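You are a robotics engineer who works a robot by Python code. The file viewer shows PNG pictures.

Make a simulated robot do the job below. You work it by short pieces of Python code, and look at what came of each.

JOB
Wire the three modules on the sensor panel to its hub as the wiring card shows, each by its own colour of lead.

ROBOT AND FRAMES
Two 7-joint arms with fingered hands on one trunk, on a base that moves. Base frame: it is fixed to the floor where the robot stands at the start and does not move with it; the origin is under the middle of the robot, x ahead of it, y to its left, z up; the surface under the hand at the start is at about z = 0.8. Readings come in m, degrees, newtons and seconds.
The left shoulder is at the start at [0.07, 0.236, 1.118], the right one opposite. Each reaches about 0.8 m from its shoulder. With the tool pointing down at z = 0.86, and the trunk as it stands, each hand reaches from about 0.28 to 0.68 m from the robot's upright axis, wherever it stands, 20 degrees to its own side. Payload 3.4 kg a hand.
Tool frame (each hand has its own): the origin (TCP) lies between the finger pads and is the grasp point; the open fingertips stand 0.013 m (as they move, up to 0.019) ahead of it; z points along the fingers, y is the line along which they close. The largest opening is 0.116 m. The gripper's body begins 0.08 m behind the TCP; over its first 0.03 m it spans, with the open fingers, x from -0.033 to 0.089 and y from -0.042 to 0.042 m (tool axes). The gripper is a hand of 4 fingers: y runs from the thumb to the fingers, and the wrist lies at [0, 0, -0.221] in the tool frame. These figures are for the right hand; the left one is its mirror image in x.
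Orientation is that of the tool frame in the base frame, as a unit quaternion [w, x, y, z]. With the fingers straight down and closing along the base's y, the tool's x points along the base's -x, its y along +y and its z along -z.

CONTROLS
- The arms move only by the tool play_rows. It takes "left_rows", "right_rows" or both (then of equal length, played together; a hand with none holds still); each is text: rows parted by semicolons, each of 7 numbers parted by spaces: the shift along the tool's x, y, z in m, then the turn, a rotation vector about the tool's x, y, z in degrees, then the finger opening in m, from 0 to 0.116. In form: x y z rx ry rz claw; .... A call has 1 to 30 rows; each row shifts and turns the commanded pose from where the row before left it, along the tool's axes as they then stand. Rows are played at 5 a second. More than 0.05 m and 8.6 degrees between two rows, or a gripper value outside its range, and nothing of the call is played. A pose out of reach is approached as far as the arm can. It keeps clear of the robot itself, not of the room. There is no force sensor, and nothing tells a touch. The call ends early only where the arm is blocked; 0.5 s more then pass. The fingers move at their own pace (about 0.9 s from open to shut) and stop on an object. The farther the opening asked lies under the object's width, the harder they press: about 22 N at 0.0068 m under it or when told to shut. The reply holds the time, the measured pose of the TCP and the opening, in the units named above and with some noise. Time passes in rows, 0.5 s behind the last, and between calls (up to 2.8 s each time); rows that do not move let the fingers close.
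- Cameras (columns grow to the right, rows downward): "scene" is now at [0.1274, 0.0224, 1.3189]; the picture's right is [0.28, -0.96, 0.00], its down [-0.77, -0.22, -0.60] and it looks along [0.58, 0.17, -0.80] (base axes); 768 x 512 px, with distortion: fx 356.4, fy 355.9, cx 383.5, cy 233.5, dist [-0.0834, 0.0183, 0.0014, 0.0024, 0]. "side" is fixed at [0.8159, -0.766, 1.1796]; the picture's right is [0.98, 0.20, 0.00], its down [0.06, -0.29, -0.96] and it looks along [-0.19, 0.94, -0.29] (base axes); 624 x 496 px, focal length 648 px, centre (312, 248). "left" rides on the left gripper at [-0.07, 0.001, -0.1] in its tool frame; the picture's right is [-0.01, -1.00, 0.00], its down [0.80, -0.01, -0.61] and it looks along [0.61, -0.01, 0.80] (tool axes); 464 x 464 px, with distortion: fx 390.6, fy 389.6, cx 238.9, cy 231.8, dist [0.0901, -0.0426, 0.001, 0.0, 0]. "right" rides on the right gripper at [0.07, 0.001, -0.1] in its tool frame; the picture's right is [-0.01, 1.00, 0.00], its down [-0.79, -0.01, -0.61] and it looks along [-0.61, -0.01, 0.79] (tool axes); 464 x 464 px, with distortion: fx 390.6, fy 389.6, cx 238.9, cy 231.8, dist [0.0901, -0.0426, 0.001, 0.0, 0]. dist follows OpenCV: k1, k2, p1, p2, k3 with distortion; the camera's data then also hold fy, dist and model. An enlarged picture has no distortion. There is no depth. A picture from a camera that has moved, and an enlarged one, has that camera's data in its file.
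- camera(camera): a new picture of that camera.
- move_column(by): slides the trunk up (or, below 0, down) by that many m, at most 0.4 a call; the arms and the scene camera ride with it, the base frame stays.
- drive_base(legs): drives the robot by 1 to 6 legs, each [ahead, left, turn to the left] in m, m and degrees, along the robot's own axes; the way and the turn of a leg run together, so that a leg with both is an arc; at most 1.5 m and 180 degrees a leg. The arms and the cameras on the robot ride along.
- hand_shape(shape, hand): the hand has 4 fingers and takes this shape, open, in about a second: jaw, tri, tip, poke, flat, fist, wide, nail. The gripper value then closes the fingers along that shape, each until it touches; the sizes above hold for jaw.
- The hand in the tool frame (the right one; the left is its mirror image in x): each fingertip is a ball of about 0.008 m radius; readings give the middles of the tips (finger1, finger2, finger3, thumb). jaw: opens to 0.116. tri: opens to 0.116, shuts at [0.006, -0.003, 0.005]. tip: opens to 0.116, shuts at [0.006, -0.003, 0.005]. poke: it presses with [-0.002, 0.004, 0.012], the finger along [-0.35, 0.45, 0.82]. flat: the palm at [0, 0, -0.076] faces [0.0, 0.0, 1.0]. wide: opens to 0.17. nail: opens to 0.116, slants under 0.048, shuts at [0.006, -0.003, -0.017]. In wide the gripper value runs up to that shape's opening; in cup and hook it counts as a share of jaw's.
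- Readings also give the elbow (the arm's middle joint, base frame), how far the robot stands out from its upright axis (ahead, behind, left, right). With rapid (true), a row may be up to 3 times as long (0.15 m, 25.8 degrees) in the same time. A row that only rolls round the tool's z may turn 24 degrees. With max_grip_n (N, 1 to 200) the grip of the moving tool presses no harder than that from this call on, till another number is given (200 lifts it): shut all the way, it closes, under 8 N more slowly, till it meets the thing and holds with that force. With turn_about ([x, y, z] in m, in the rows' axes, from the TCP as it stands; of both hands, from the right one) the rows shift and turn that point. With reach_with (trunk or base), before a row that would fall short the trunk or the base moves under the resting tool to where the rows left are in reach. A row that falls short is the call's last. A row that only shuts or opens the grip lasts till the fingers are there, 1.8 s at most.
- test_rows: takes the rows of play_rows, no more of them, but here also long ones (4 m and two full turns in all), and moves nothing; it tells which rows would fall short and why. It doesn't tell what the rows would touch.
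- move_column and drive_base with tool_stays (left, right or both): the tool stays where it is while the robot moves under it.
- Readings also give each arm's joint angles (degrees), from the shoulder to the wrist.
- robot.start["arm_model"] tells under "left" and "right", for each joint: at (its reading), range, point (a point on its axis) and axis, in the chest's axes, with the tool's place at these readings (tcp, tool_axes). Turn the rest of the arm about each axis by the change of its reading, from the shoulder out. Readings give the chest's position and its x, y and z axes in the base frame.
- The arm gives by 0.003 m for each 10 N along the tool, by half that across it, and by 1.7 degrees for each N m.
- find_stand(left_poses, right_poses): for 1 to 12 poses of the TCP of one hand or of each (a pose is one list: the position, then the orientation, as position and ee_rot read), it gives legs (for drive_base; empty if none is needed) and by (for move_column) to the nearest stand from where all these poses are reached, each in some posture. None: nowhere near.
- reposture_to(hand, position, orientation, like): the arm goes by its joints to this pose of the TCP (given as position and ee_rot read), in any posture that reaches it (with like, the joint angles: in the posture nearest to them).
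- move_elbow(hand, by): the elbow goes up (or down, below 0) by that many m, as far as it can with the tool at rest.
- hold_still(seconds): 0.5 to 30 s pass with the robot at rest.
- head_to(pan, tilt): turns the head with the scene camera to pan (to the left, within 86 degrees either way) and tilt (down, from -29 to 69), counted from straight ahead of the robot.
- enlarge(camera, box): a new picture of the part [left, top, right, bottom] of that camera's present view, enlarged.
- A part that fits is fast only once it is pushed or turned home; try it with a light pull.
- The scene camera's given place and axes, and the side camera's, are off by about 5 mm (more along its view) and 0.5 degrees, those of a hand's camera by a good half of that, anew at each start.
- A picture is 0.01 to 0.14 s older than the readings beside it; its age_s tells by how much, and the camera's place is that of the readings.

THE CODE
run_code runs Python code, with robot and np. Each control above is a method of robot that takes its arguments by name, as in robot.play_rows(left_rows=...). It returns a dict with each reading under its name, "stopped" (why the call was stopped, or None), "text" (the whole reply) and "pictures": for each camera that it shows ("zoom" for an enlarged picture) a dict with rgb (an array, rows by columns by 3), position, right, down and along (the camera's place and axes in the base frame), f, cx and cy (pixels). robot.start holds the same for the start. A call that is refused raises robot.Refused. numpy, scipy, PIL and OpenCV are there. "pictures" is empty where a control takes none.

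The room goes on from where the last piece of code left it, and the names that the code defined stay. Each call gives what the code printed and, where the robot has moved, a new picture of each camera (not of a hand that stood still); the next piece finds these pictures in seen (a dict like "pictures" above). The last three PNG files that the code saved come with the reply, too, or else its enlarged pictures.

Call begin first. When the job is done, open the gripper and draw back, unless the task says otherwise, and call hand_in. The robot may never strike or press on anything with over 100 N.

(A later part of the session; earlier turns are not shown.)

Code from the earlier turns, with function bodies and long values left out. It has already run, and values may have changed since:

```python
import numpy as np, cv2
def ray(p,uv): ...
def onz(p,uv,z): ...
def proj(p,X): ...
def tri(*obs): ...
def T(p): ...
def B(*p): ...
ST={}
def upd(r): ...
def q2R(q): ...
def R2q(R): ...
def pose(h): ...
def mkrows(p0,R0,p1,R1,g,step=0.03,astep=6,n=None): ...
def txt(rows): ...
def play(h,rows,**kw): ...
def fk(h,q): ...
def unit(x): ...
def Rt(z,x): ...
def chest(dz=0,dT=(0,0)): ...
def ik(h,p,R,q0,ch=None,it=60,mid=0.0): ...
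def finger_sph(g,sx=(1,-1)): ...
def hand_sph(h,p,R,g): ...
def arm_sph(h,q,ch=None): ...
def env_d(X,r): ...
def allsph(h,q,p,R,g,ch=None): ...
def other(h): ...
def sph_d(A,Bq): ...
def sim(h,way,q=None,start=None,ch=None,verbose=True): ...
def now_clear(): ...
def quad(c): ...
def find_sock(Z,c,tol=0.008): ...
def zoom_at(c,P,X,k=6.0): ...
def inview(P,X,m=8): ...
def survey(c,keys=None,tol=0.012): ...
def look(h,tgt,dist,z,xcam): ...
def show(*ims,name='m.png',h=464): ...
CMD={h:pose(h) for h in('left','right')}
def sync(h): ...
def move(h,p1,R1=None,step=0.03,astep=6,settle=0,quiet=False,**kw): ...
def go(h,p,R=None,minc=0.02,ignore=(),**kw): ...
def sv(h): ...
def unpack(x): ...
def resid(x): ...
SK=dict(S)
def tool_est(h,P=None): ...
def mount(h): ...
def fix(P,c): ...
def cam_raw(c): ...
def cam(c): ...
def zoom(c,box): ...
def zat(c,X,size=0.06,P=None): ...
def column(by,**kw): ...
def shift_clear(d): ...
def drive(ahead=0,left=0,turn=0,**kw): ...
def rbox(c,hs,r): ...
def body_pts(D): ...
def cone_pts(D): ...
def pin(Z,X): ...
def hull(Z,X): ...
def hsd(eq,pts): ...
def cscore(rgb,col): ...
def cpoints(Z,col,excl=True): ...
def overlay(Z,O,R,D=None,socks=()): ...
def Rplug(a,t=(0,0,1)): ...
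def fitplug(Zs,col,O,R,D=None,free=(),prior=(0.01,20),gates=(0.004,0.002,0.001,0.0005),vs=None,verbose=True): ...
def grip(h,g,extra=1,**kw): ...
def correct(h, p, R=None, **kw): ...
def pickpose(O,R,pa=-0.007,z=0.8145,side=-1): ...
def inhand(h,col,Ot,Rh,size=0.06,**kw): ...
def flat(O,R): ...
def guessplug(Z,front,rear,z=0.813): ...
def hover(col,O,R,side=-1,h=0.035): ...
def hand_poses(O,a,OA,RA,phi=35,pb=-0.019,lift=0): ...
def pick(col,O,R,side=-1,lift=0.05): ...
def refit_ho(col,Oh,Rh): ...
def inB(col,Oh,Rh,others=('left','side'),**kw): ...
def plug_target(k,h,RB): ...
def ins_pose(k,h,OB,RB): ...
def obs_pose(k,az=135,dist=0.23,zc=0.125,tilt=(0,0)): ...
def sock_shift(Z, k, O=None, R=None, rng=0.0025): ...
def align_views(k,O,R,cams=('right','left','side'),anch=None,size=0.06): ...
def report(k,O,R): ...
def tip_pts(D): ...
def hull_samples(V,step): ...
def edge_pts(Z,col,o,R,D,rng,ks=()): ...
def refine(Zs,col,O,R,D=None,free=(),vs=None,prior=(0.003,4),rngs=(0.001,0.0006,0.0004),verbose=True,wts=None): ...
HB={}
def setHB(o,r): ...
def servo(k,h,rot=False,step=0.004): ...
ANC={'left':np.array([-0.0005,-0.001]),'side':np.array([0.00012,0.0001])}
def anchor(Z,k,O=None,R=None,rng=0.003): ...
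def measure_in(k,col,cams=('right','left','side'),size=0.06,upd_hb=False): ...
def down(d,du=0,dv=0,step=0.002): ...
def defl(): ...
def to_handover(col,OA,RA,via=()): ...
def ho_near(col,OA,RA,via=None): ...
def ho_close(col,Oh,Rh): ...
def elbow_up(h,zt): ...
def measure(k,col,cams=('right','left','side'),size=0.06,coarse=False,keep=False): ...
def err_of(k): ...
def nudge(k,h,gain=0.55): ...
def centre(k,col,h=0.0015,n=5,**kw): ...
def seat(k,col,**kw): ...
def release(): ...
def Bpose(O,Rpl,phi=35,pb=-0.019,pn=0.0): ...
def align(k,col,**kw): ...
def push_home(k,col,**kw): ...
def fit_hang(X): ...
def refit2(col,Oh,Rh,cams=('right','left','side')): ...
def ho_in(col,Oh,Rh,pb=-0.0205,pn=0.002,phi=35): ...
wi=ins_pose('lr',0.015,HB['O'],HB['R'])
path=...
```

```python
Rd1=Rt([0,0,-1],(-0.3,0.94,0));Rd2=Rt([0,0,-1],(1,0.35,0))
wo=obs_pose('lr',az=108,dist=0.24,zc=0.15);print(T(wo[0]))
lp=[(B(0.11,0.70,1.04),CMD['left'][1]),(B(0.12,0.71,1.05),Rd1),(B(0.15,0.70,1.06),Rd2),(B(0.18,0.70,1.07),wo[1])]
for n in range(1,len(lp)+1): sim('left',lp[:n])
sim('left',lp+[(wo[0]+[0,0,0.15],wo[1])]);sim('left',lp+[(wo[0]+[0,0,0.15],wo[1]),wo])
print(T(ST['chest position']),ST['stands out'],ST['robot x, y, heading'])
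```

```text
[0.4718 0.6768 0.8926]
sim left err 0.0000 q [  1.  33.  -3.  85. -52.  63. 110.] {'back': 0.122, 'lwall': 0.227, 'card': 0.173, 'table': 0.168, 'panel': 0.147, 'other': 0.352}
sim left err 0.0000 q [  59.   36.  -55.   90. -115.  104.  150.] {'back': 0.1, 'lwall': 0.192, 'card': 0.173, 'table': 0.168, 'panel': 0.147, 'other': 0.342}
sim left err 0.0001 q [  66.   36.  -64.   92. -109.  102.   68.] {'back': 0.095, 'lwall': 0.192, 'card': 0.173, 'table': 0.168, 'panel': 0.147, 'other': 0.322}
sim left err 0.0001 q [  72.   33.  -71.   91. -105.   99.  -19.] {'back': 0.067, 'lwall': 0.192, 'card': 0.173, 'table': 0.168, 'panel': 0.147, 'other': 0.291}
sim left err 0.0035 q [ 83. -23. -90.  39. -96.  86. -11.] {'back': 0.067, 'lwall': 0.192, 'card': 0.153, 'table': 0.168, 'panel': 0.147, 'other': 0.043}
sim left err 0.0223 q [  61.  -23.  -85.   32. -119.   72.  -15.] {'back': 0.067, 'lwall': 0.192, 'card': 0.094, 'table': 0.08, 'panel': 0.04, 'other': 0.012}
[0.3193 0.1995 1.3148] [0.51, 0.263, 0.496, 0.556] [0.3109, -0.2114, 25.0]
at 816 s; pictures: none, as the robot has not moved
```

```python
c0,C0=chest()
qL=np.array([72,33,-71,91,-105,99,-19.]);qR=np.array(ST['right_joint angles'],float)
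for sh in (0.0,0.06,0.10,0.13):
    ch=(c0+B(sh,0,0),C0)
    qr,er=ik('right',wi[0]-[0,0,0.025],wi[1],qR,ch,it=200)
    A=allsph('right',qr,wi[0]-[0,0,0.025],wi[1],0.04,ch)
    print('shift',sh,'right',qr.round(0),round(er,4),{k:round(float(v),3) for k,v in env_d(*A).items()})
    for az,dist,zc in [(103,0.25,0.15),(110,0.26,0.155),(118,0.26,0.16),(125,0.27,0.17)]:
        w=obs_pose('lr',az=az,dist=dist,zc=zc)
        q=qL.copy()
        for s in np.linspace(0,1,10): q,e=ik('left',B(0.18,0.70,1.07)*(1-s)+w[0]*s,w[1],q,ch)
        L=allsph('left',q,*w,0.116,ch);d=env_d(*L)
        print('   ',az,dist,zc,T(w[0]).round(3),q.round(0),round(e,4),'back %.3f card %.3f panel %.3f other %.3f'%(d['back'],d['card'],d['panel'],sph_d(L,A)))
```

```text
shift 0.0 right [  65.   72. -114.  113.  -78.   30.   21.] 0.0 {'back': 0.283, 'lwall': 0.86, 'card': 0.071, 'table': 0.054, 'panel': 0.012}
    103 0.25 0.15 [0.484 0.69  0.893] [  61.  -23.  -84.   31. -120.   70.  -20.] 0.0354 back 0.075 card 0.095 panel 0.043 other 0.097
    110 0.26 0.155 [0.459 0.694 0.898] [  65.  -23.  -90.   29. -111.   70.  -15.] 0.0214 back 0.074 card 0.106 panel 0.046 other 0.108
    118 0.26 0.16 [0.435 0.683 0.903] [  65.  -23.  -90.   28. -110.   74.   -9.] 0.0038 back 0.089 card 0.108 panel 0.048 other 0.108
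    125 0.27 0.17 [0.41  0.679 0.913] [  63.  -14.  -82.   43. -119.   80.    2.] 0.0001 back 0.098 card 0.102 panel 0.058 other 0.119
shift 0.06 right [  67.   62. -116.  115.  -92.   27.   42.] 0.0 {'back': 0.283, 'lwall': 0.86, 'card': 0.076, 'table': 0.054, 'panel': 0.012}
    103 0.25 0.15 [0.484 0.69  0.893] [  64.  -23.  -90.   25. -110.   72.  -27.] 0.0037 back 0.075 card 0.105 panel 0.043 other 0.097
    110 0.26 0.155 [0.459 0.694 0.898] [  62.  -16.  -82.   35. -118.   77.  -18.] 0.0 back 0.074 card 0.101 panel 0.046 other 0.108
    118 0.26 0.16 [0.435 0.683 0.903] [  61.   -6.  -82.   52. -119.   80.   -4.] 0.0001 back 0.089 card 0.097 panel 0.048 other 0.108
    125 0.27 0.17 [0.41  0.679 0.913] [  61.    1.  -81.   62. -119.   83.    5.] 0.0 back 0.098 card 0.096 panel 0.058 other 0.119
shift 0.1 right [  68.   55. -117.  115. -102.   26.   56.] 0.0 {'back': 0.283, 'lwall': 0.86, 'card': 0.076, 'table': 0.054, 'panel': 0.012}
    103 0.25 0.15 [0.484 0.69  0.893] [  61.  -11.  -83.   43. -118.   78.  -23.] 0.0 back 0.075 card 0.096 panel 0.043 other 0.097
    110 0.26 0.155 [0.459 0.694 0.898] [  61.   -4.  -82.   51. -119.   79.  -15.] 0.0001 back 0.074 card 0.097 panel 0.046 other 0.108
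    118 0.26 0.16 [0.435 0.683 0.903] [  60.    3.  -82.   62. -119.   82.   -4.] 0.0 back 0.089 card 0.093 panel 0.048 other 0.108
    125 0.27 0.17 [0.41  0.679 0.913] [  60.    9.  -81.   70. -119.   84.    4.] 0.0 back 0.098 card 0.092 panel 0.058 other 0.119
shift 0.13 right [  68.   50. -116.  114. -108.   26.   66.] 0.0 {'back': 0.283, 'lwall': 0.86, 'card': 0.076, 'table': 0.054, 'panel': 0.012}
    103 0.25 0.15 [0.484 0.69  0.893] [  61.   -3.  -82.   53. -119.   79.  -21.] 0.0001 back 0.075 card 0.094 panel 0.043 other 0.097
    110 0.26 0.155 [0.459 0.694 0.898] [  60.    2.  -82.   58. -119.   80.  -14.] 0.0001 back 0.074 card 0.094 panel 0.046 other 0.108
    118 0.26 0.16 [0.435 0.683 0.903] [  59.    9.  -81.   68. -119.   82.   -4.] 0.0 back 0.089 card 0.090 panel 0.048 other 0.108
    125 0.27 0.17 [0.41  0.679 0.913] [  59.   15.  -80.   75. -119.   84.    3.] 0.0 back 0.098 card 0.089 panel 0.058 other 0.119
at 816 s; pictures: none, as the robot has not moved
```

```python
wo=obs_pose('lr',az=104,dist=0.25,zc=0.15)
lp=[(B(0.11,0.70,1.04),CMD['left'][1]),(B(0.12,0.71,1.05),Rd1),(B(0.15,0.70,1.06),Rd2),(B(0.18,0.70,1.07),wo[1])]
for w in lp: go('left',*w)
grip('left',0.116)
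now_clear()
print(shift_clear(B(0.09,0,0)))
print(T(np.array(ST['chest axes']).T@[0,-0.09,0]))
```

```text
left at [0.1076 0.7011 1.0419] err mm [-2.4  1.1  1.9] deg [ 0.06 -0.04 -0.22] q [  0  34  -3  86 -52  63 110] el [-0.07  0.29  1.09]
left at [0.1186 0.7112 1.051 ] err mm [-1.4  1.2  1. ] deg [ 0.01  0.11 -0.16] q [  59   37  -55   91 -115  104  150] el [-0.07  0.47  1.21]
left at [0.1492 0.7013 1.0603] err mm [-0.8  1.3  0.3] deg [-0.07  0.25  0.  ] q [  66   37  -64   93 -109  102   69] el [-0.06  0.48  1.23]
left at [0.1799 0.7    1.07  ] err mm [-0.1 -0.   0. ] deg [-0.01 -0.11 -0.23] q [  73   34  -71   92 -104   99  -22] el [-0.05  0.5   1.25]
left width 0.1149 [[-0.019, 0.0663, 0.0041], [0.0184, 0.0659, 0.0037], [0.019, -0.0659, 0.0048], [-0.0186, -0.0655, 0.0042]]
left {'back': 0.065, 'lwall': 0.271, 'card': 0.199, 'table': 0.257, 'panel': 0.217}
right {'back': 0.223, 'lwall': 0.862, 'card': 0.133, 'table': 0.127, 'panel': 0.085}
between 0.266
{}
[ 0.09    0.0007 -0.0001]
at 830 s; pictures: scene, left, side
```

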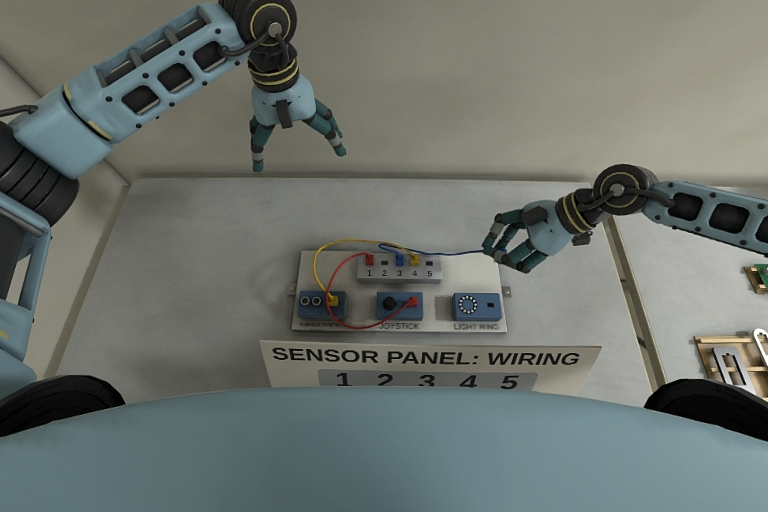

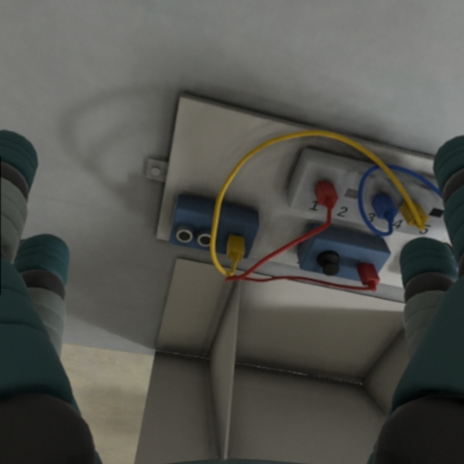

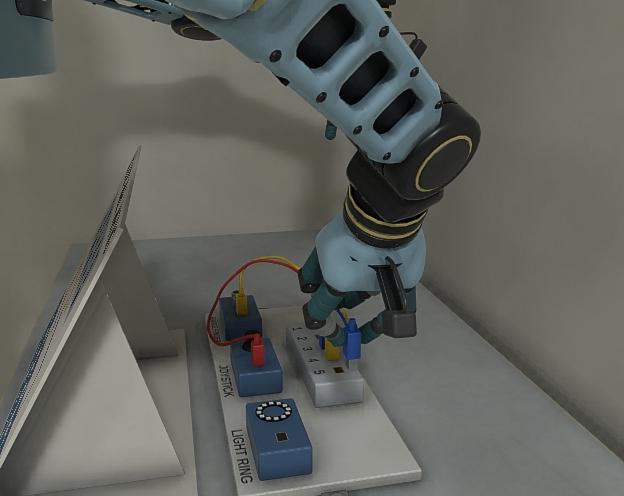

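```python
drive(0,-0.09,tool_stays='right')
print(T(pose('right')[0]),T(pose('left')[0]),np.round(ST['right_joint angles']),T(ST['right_elbow']))
now_clear()
sim('right',[(wi[0]+[0,0,0.04],wi[1]),wi])
```

```text
base None [0.4093 0.202  1.3138] [0.3467, -0.2909, 24.8]
[0.5084 0.5817 0.9497] [0.2659 0.7005 1.0703] [  77.   59. -110.  115.  -84.   37.   45.] [0.865  0.4298 1.2691]
left {'back': 0.065, 'lwall': 0.359, 'card': 0.161, 'table': 0.257, 'panel': 0.217}
right {'back': 0.224, 'lwall': 0.86, 'card': 0.133, 'table': 0.127, 'panel': 0.085}
between 0.187
sim right err 0.0000 q [  71.   60. -117.  120. -100.   29.   55.] {'back': 0.245, 'lwall': 0.86, 'card': 0.07, 'table': 0.079, 'panel': 0.037, 'other': 0.197}
at 832 s; pictures: scene, left, side
```

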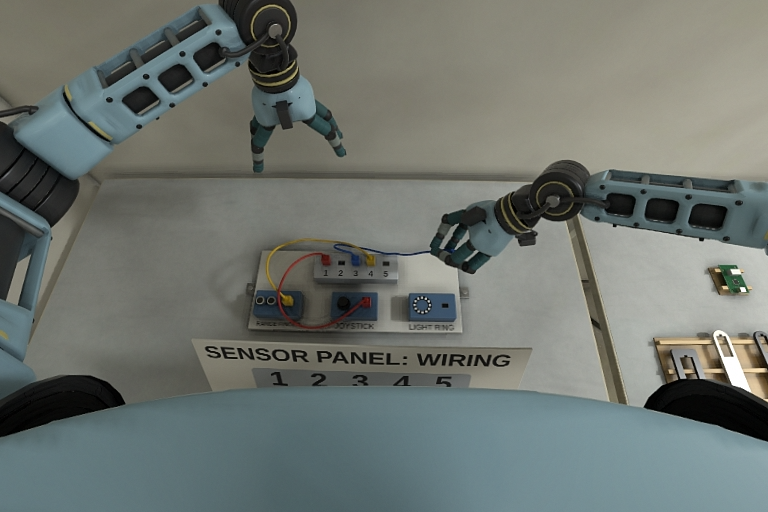

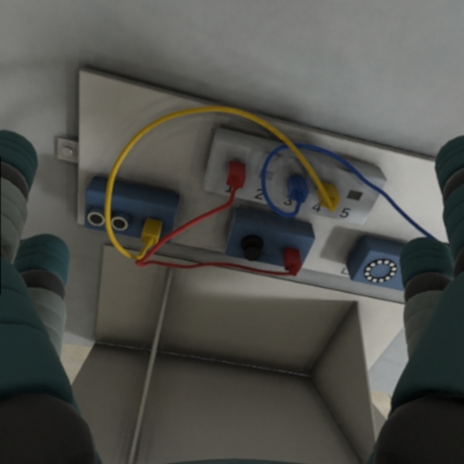

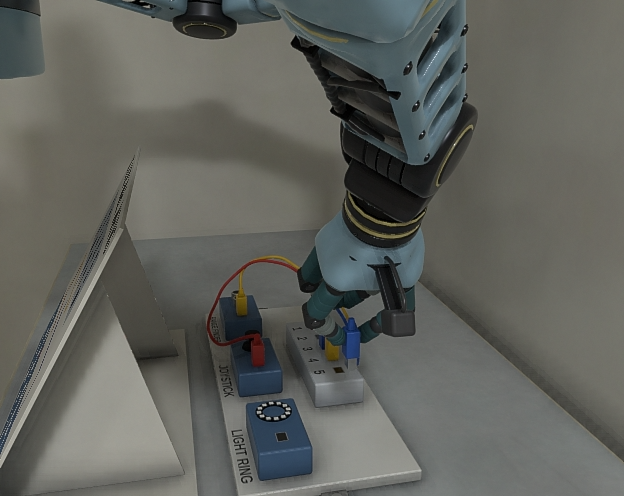

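```python
go('right',wi[0]+[0,0,0.035],wi[1],step=0.01)
go('right',*wi,step=0.006,minc=0.015,settle=2)
go('left',wo[0]+B(-0.06,0.0,0.16),wo[1]);go('left',wo[0]+[0,0,0.08],wo[1])
now_clear()
show(zat('scene',B(0.42,0.58,0.88),0.30),zat('left',B(0.45,0.58,0.88),0.3),name='z2.png',h=560)
```

```text
right at [0.5088 0.5179 0.9361] err mm [ 0.1  1.1 -1.2] deg [ 0.2   0.19 -0.12] q [  74   65 -114  126  -99   33   56] el [0.88 0.4  1.26]
right at [0.5095 0.5165 0.9023] err mm [ 0.8 -0.3 -0. ] deg [ 0.11  0.13 -0.09] q [  70   61 -115  121 -101   29   55] el [0.87 0.41 1.25]
left at [0.4227 0.6908 1.0523] err mm [ 2.   1.1 -0.3] deg [-0.11  0.01  0.03] q [  74    8  -76   75 -108   97  -12] el [0.16 0.53 1.25]
left at [0.481  0.6909 0.9733] err mm [0.3 1.2 0.7] deg [-0.24 -0.09 -0.23] q [  69   -6  -82   56 -112   87  -15] el [0.22 0.52 1.22]
left {'back': 0.074, 'lwall': 0.492, 'card': 0.127, 'table': 0.16, 'panel': 0.12}
right {'back': 0.289, 'lwall': 0.861, 'card': 0.07, 'table': 0.079, 'panel': 0.037}
between 0.113
at 840 s; pictures: scene, right, left, side, z2.png
```

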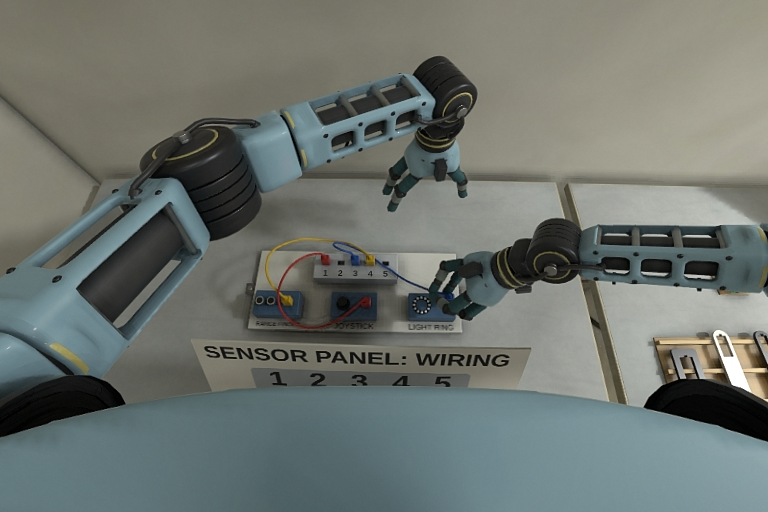

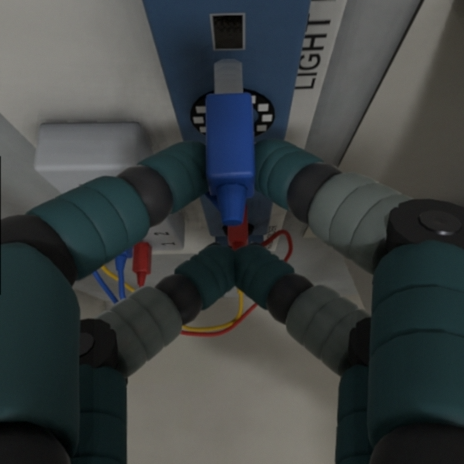

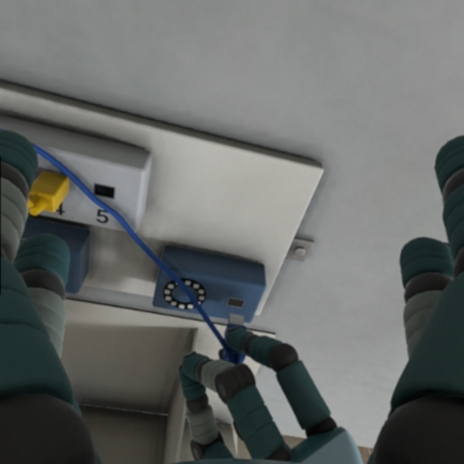

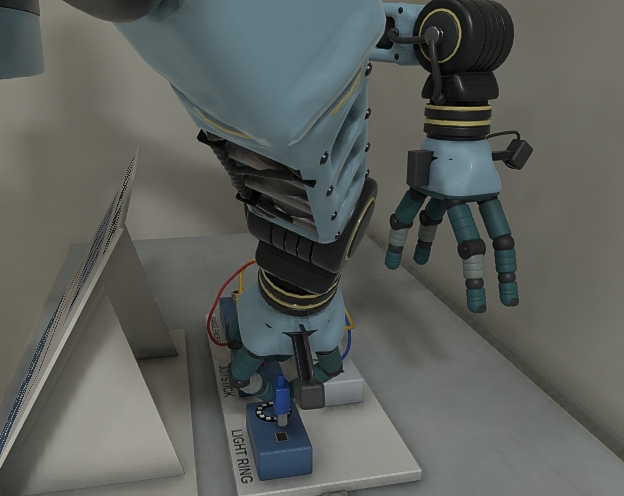

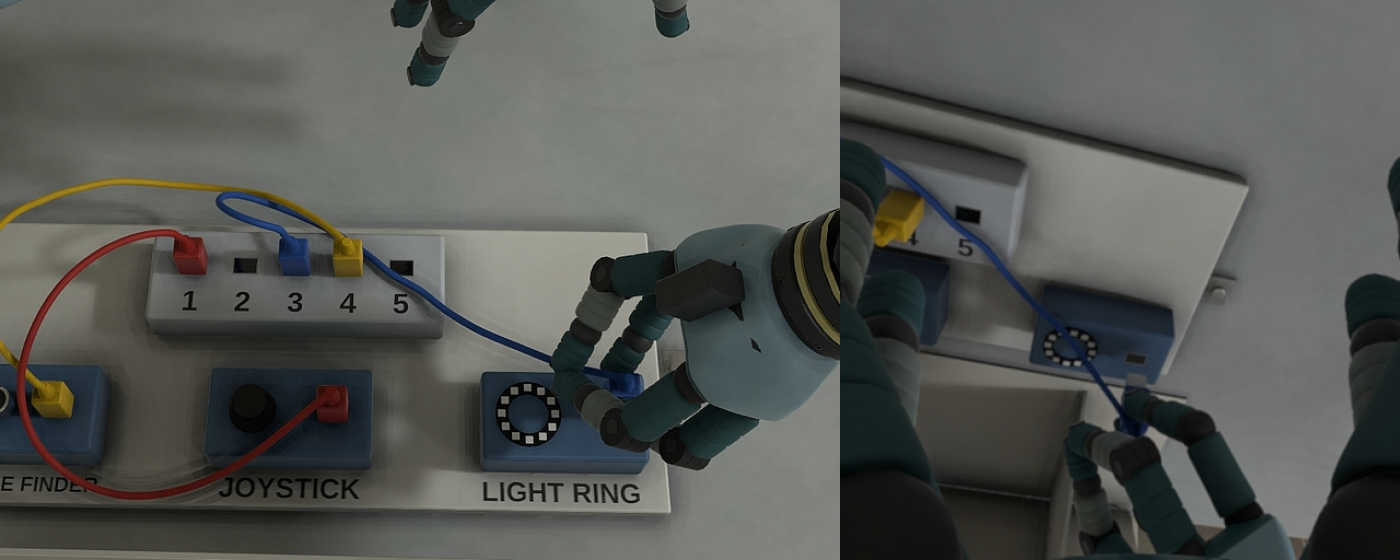

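```python
go('left',*wo,settle=2)
measure('lr','blue',coarse=True);show(*HB['ims'],name='m1.png')
```

```text
left at [0.4781 0.6913 0.8922] err mm [-2.6  1.6 -0.4] deg [-0.02 -0.23 -0.23] q [  63  -11  -86   43 -115   76  -21] el [0.25 0.5  1.2 ]
   right lr shift mm [ 0.1  -0.18] score 0.29 [14, 14, 14, 14]
   left lr shift mm [-0.39 -0.22] score 0.2 [14, 14, 14, 14]
   side lr shift mm [ 0.05 -0.01] score 0.3 [14, 14, 14, 14]
refine n [(96, 31), (66, 54), (66, 40)] med mm 0.049 {} shifts [[-0.01, -0.07], [0.02, 0.04], [0.0, -0.04]]
tip-socket mm (u,v,z) [ 0.16  0.11 14.64] lean deg (tip toward u,v) [0.  0.2] yaw 0.1
at 842 s; pictures: scene, left, side, m1.png
```

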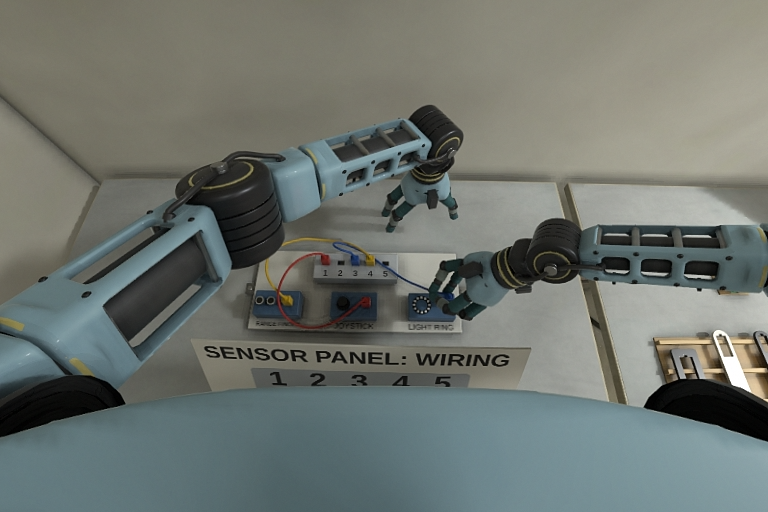

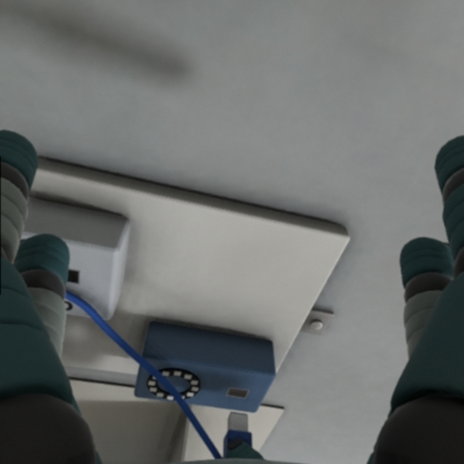

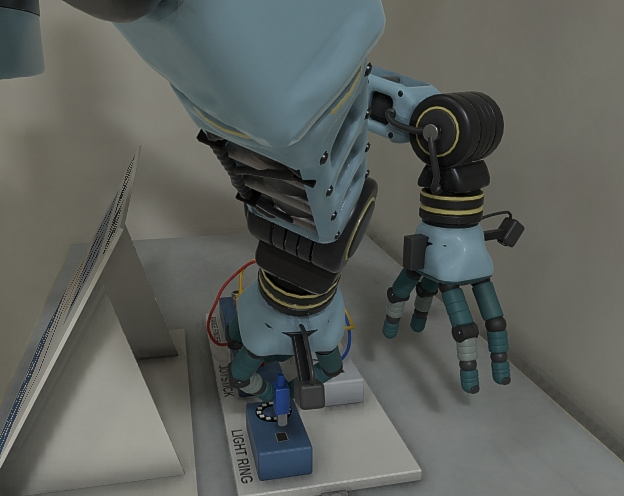

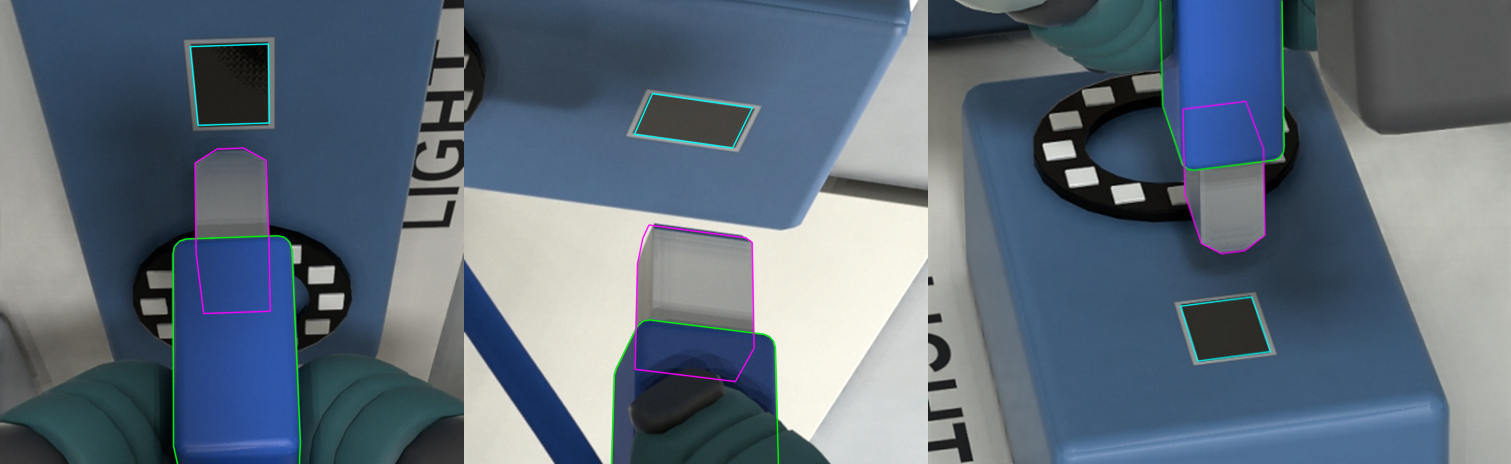

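```python
nudge('lr',0.009);measure('lr','blue',coarse=True)
nudge('lr',0.0045);measure('lr','blue',keep=True)
ok=centre('lr','blue');print(ok);show(*HB['ims'],name='m2.png')
```

```text
right lr shift mm [-0.74 -0.3 ] score 0.3 [14, 14, 12, 1]
   left lr shift mm [-0.13  0.31] score 0.18 [14, 14, 14, 14]
   side lr shift mm [0.09 0.09] score 0.29 [14, 14, 14, 10]
refine n [(88, 16), (43, 46), (71, 18)] med mm 0.050 {} shifts [[-0.04, -0.09], [-0.0, 0.05], [-0.02, -0.04]]
tip-socket mm (u,v,z) [0.08 0.56 8.89] lean deg (tip toward u,v) [0.1 0.2] yaw -0.0
   right lr shift mm [ 0.15 -0.66] score 0.26 [6, 14, 14, 0]
refine n [(82, 9), (42, 20), (68, 9)] med mm 0.051 {} shifts [[0.0, -0.11], [-0.01, 0.05], [0.02, -0.07]]
tip-socket mm (u,v,z) [ 0.26 -0.21  4.54] lean deg (tip toward u,v) [0.2 0.2] yaw 0.1
   right lr shift mm [-0.3 -0.1] score 0.3 [5, 14, 7, 0]
refine n [(83, 3), (39, 10), (64, 6)] med mm 0.036 {} shifts [[0.01, -0.07], [-0.02, 0.05], [0.04, -0.03]]
tip-socket mm (u,v,z) [-0.63 -0.97  1.72] lean deg (tip toward u,v) [0.2 0.3] yaw -0.0
   right lr shift mm [-0.08 -0.84] score 0.28 [1, 14, 14, 0]
refine n [(83, 1), (36, 8), (69, 5)] med mm 0.047 {} shifts [[0.0, -0.07], [-0.02, 0.03], [0.02, -0.04]]
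tip-socket mm (u,v,z) [-0.5  -0.81  1.01] lean deg (tip toward u,v) [0.2 0.4] yaw 0.1
   right lr shift mm [ 0.61 -0.19] score 0.3 [5, 14, 5, 0]
refine n [(86, 2), (36, 9), (70, 6)] med mm 0.043 {} shifts [[0.06, -0.1], [-0.0, 0.01], [0.06, -0.09]]
tip-socket mm (u,v,z) [-0.39  0.24  1.41] lean deg (tip toward u,v) [0.2 0.3] yaw 0.2
   right lr shift mm [ 0.83 -0.02] score 0.3 [5, 14, 5, 0]
refine n [(84, 5), (37, 10), (72, 7)] med mm 0.043 {} shifts [[0.03, -0.12], [-0.01, 0.04], [0.05, -0.08]]
tip-socket mm (u,v,z) [-0.24  0.27  2.08] lean deg (tip toward u,v) [0.2 0.3] yaw 0.0
True
at 847 s; pictures: scene, right, side, m2.png
```

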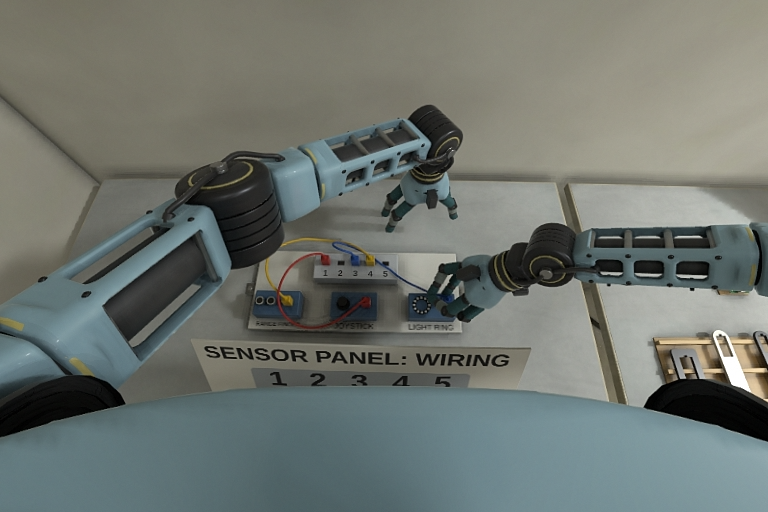

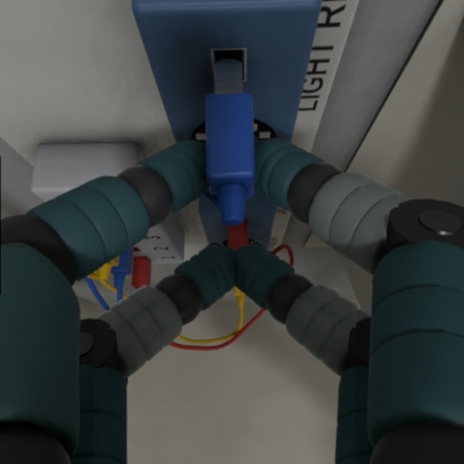

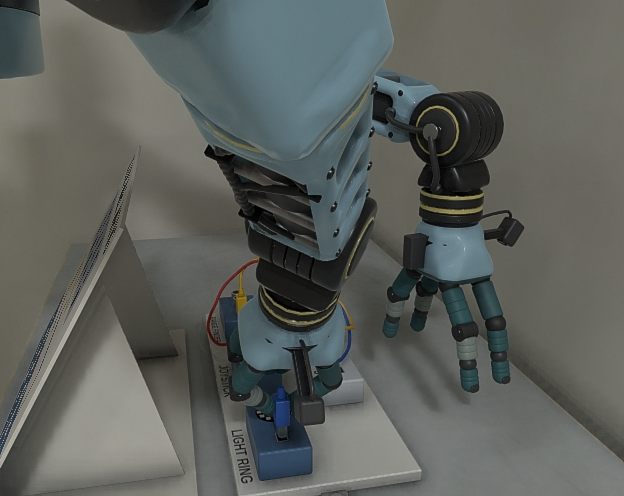

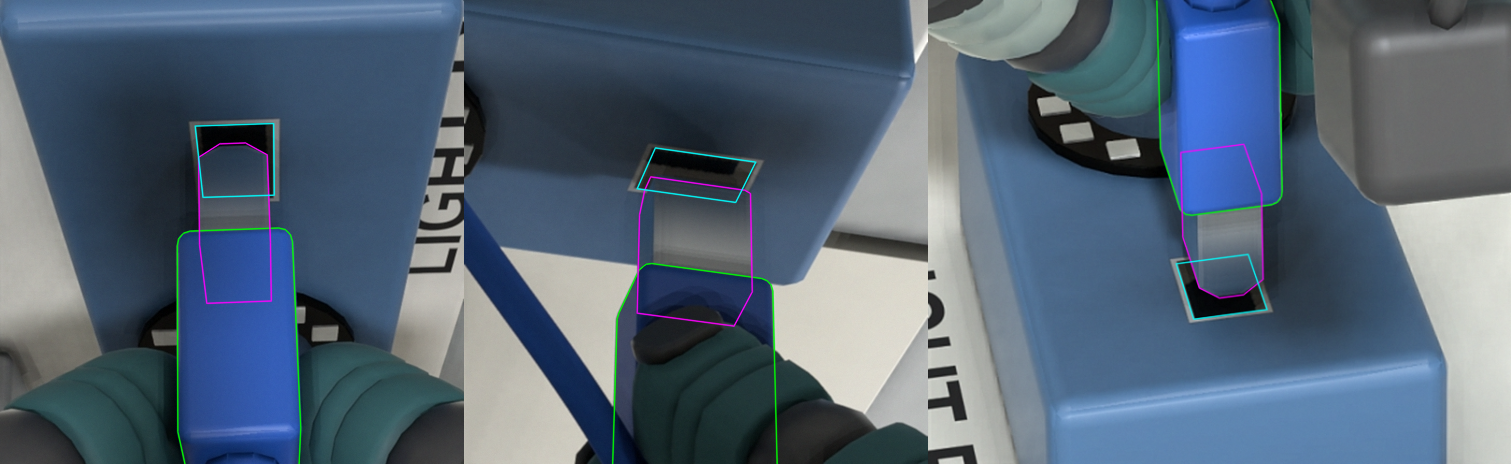

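```python
print(push_home('lr','blue'))
show(*HB['ims'],name='m3.png')
```

```text
refine n [(83, 1), (38, 18), (79, 1)] med mm 0.046 {} shifts [[0.39, 0.12], [0.29, 0.12], [0.0, 0.0]]
tip-socket mm (u,v,z) [ 0.12  0.16 -1.45] lean deg (tip toward u,v) [-0.3 -0.3] yaw -0.1
  slip in hand mm [-0.2 -1.4  0.3] cmd-meas mm [ 0.  -0.1 -0.9]
NOT ENTERED
False
at 848 s; pictures: scene, right, side, m3.png
```

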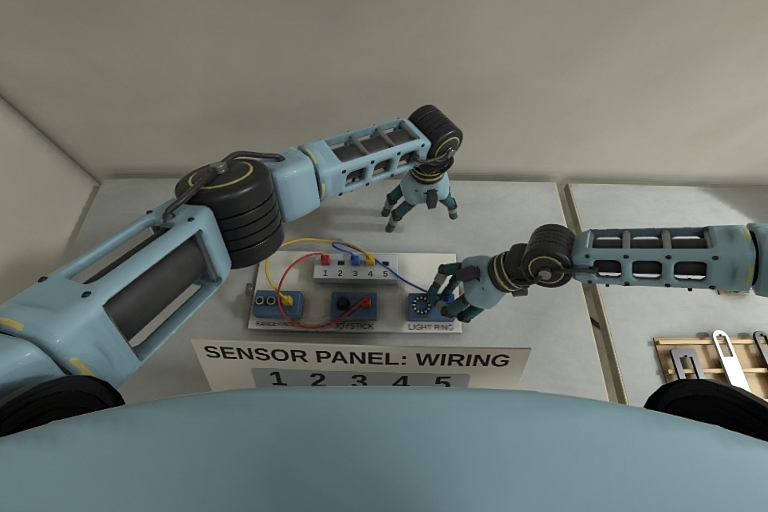

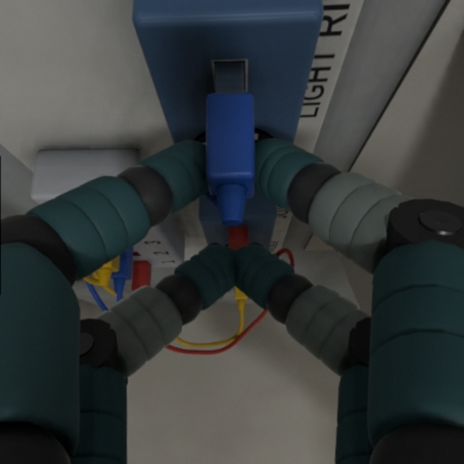

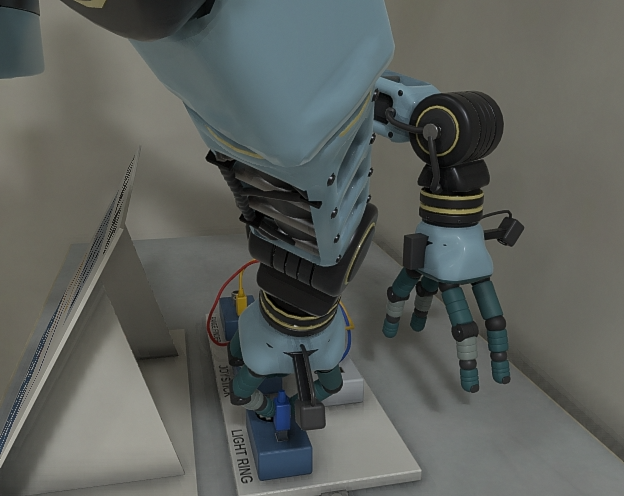

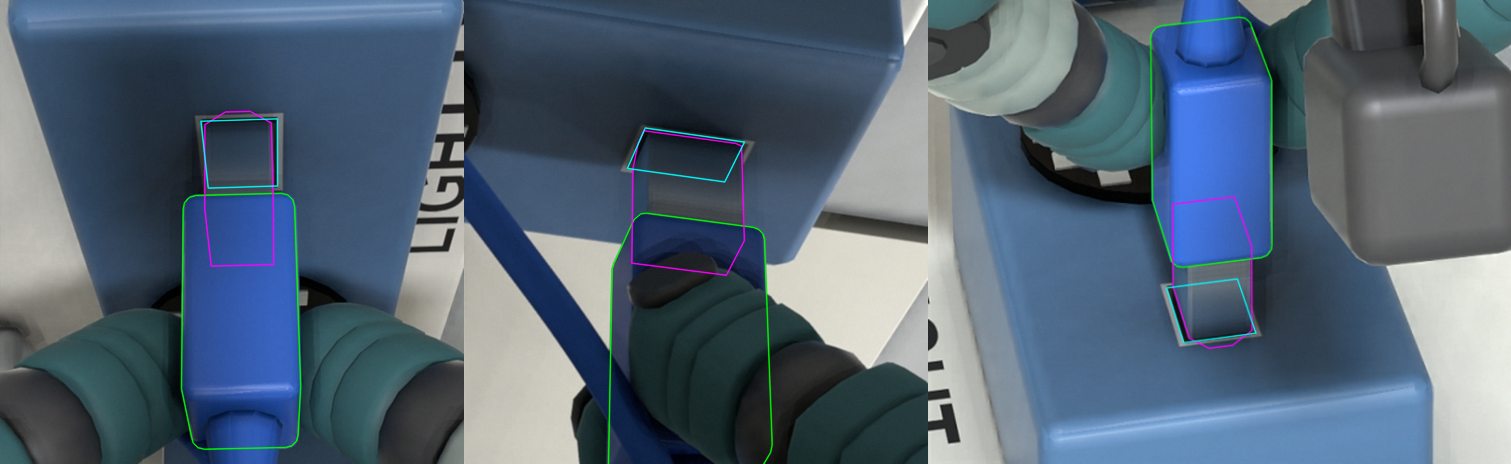

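```python
print(push_home('lr','blue'))
show(*HB['ims'],name='m3.png')
```

```text
refine n [(76, 0), (19, 0), (70, 0)] med mm 0.034 {} shifts [[0.33, 0.56], [-0.02, 0.36], [0.03, 0.04]]
tip-socket mm (u,v,z) [ 0.83  0.03 -4.13] lean deg (tip toward u,v) [0.1 0.1] yaw -0.2
  slip in hand mm [-0.  -1.2  1.3] cmd-meas mm [-0.4  0.3 -1.7]
  lag mm 1.8
refine n [(74, 0), (0, 0), (77, 0)] med mm 0.041 {} shifts [[0.15, 0.04], [0.0, -0.0], [0.0, 0.0]]
tip-socket mm (u,v,z) [ 1.32 -0.21 -6.22] lean deg (tip toward u,v) [0.3 0. ] yaw -0.0
  slip in hand mm [ 0.8 -1.1  1.3] cmd-meas mm [ 0.   0.7 -2.6]
  lag mm 2.7
refine n [(68, 0), (14, 0), (78, 0)] med mm 0.042 {} shifts [[0.22, 0.42], [0.01, 0.02], [0.0, 0.01]]
tip-socket mm (u,v,z) [ 0.61 -0.07 -7.97] lean deg (tip toward u,v) [-0.4  0.3] yaw -0.0
  slip in hand mm [ 0.4 -1.2  2.1] cmd-meas mm [ 1.1  0.5 -3.1]
  lag mm 4.0
refine n [(77, 0), (14, 0), (73, 0)] med mm 0.034 {} shifts [[0.53, 0.01], [-0.02, 0.06], [0.01, 0.01]]
tip-socket mm (u,v,z) [  0.17  -0.   -11.35] lean deg (tip toward u,v) [-2.2 -0. ] yaw 0.1
  slip in hand mm [-0.3 -1.6  1.6] cmd-meas mm [ 1.  -0.  -3.2]
  lag mm 3.6
refine n [(58, 0), (12, 0), (47, 0)] med mm 0.035 {} shifts [[0.03, -0.01], [-0.04, 0.1], [0.01, 0.02]]
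tip-socket mm (u,v,z) [  3.18  -0.37 -13.02] lean deg (tip toward u,v) [ 3.2 -0.4] yaw -0.4
  slip in hand mm [ 1.5 -1.2  1.5] cmd-meas mm [ 1.   0.7 -4.7]
  lag mm 4.9
True
at 853 s; pictures: scene, right, side, m3.png
```

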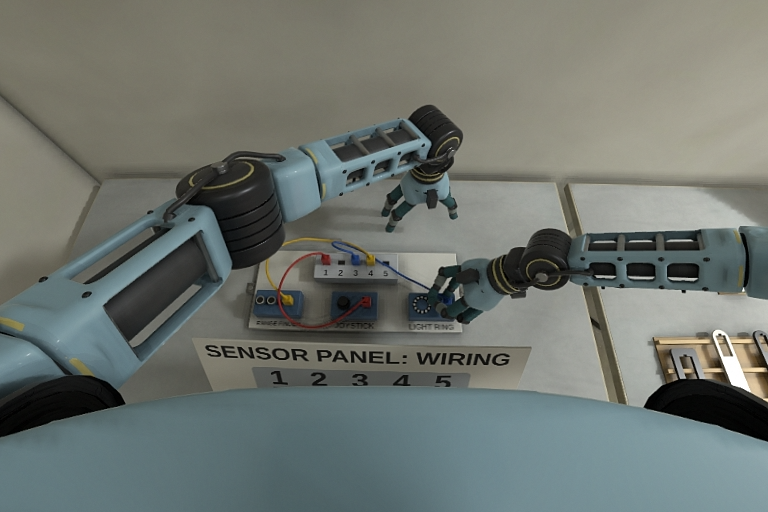

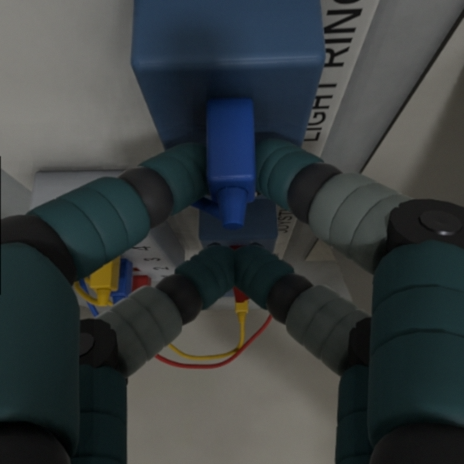

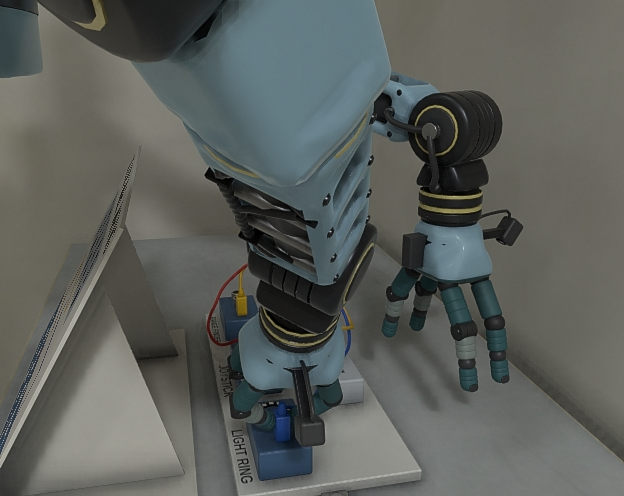

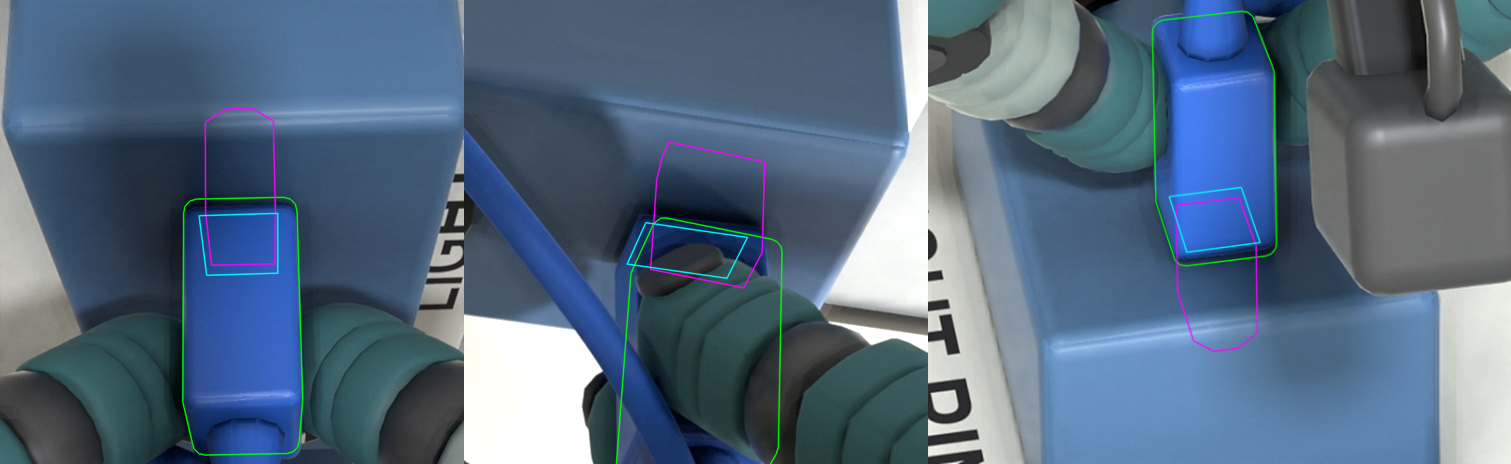

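```python
def nominal(k):
    r=Rplug([0,0,-1],[0,np.sign(T(HB['r'][:,2])[1]),0]);return SK[k].copy(),r
def look_seat(k,cams=('left','side','right'),size=0.045):
    o,r=nominal(k);raw=[];ov=[]
    for c in cams:
        Z=zat(c,o+[0,0,0.012],size);s=ANC.get(c,np.zeros(2)) if c!='right' else np.zeros(2)
        Z=dict(Z,position=Z['position']-Z['right']*s[0]-Z['down']*s[1])
        g=(255*(Z['rgb']/255.)**0.6).astype(np.uint8);raw.append(g);ov.append(overlay(Z,o,r))
    return raw,ov
raw,ov=look_seat('lr')
show(*raw,name='a.png',h=520);show(*ov,name='b.png',h=520)
```

```text
at 853 s; pictures: a.png, b.png
```

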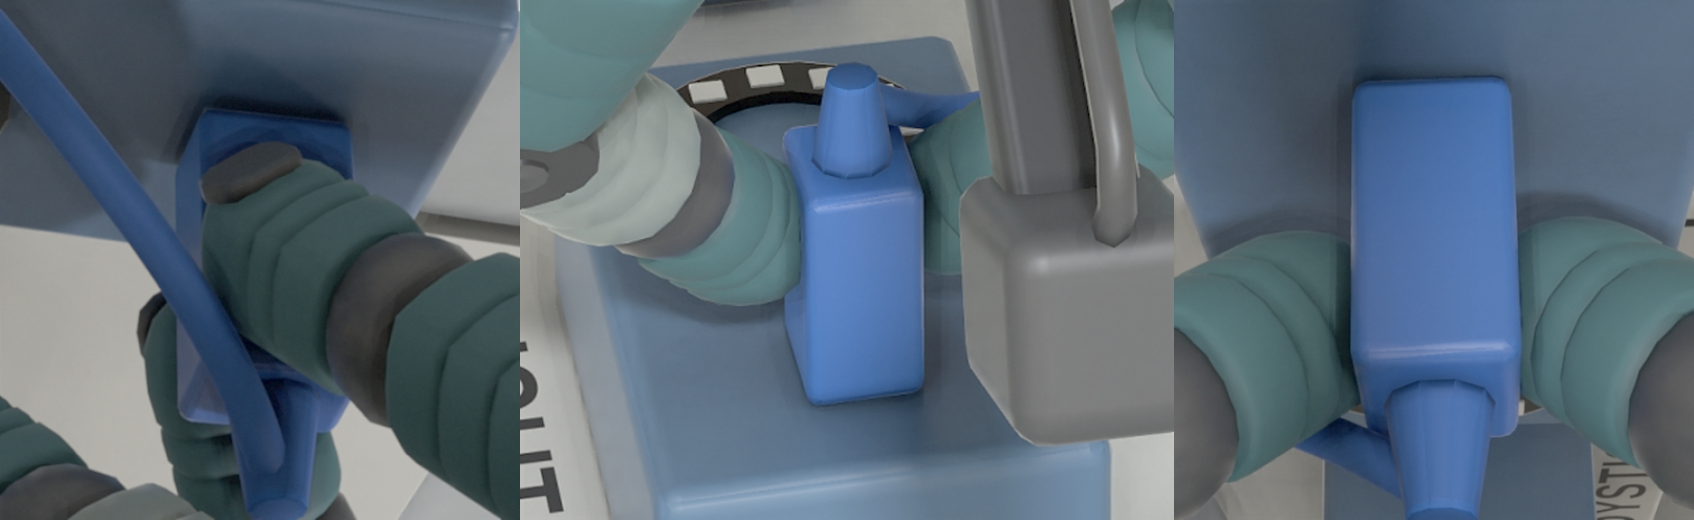

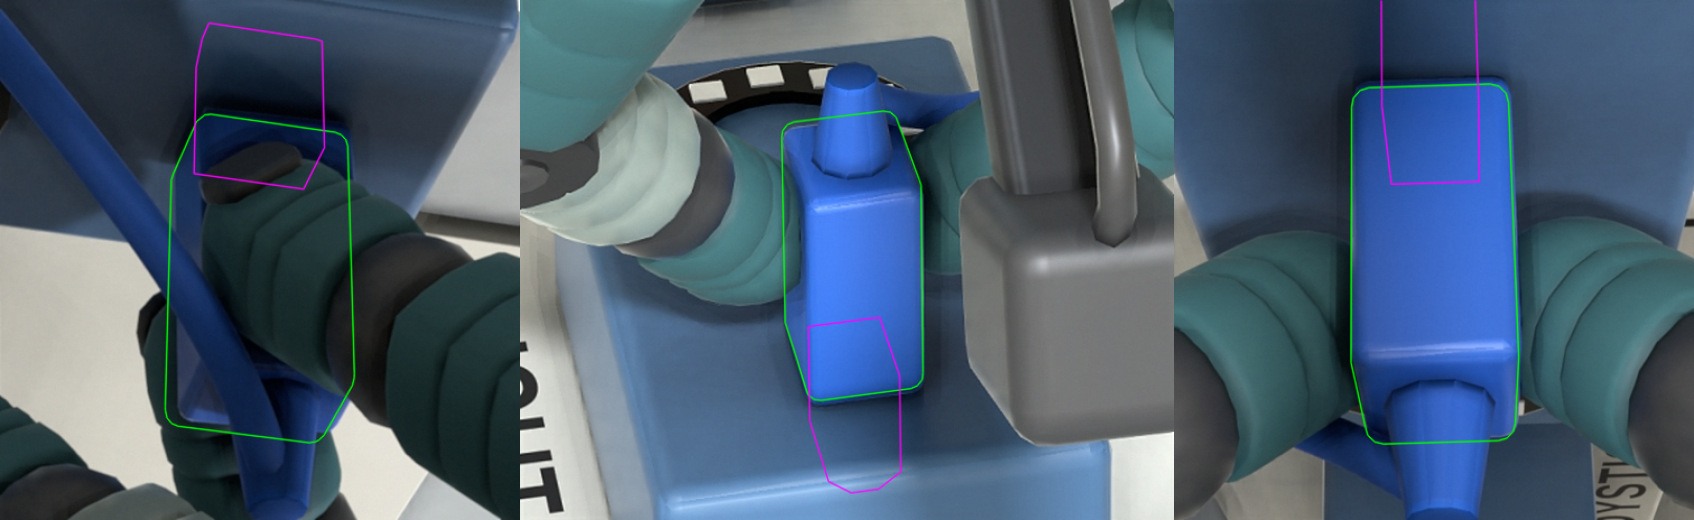

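```python
down(-0.0072,du=-0.0015)
p,_=tool_est('right');print('cmd-meas',T(CMD['right'][0]-p)*1000)
raw1,ov1=look_seat('lr',cams=('left','side'))
down(0.0062,du=0.0008)
p,_=tool_est('right');print('cmd-meas',T(CMD['right'][0]-p)*1000)
raw2,ov2=look_seat('lr',cams=('left','side'))
show(*ov1,name='pulled.png',h=560);show(*ov2,name='pressed.png',h=560)
```

```text
cmd-meas [0.4766 0.9592 0.0046]
cmd-meas [ 1.5415  0.4747 -5.4508]
at 856 s; pictures: scene, side, pulled.png, pressed.png
```

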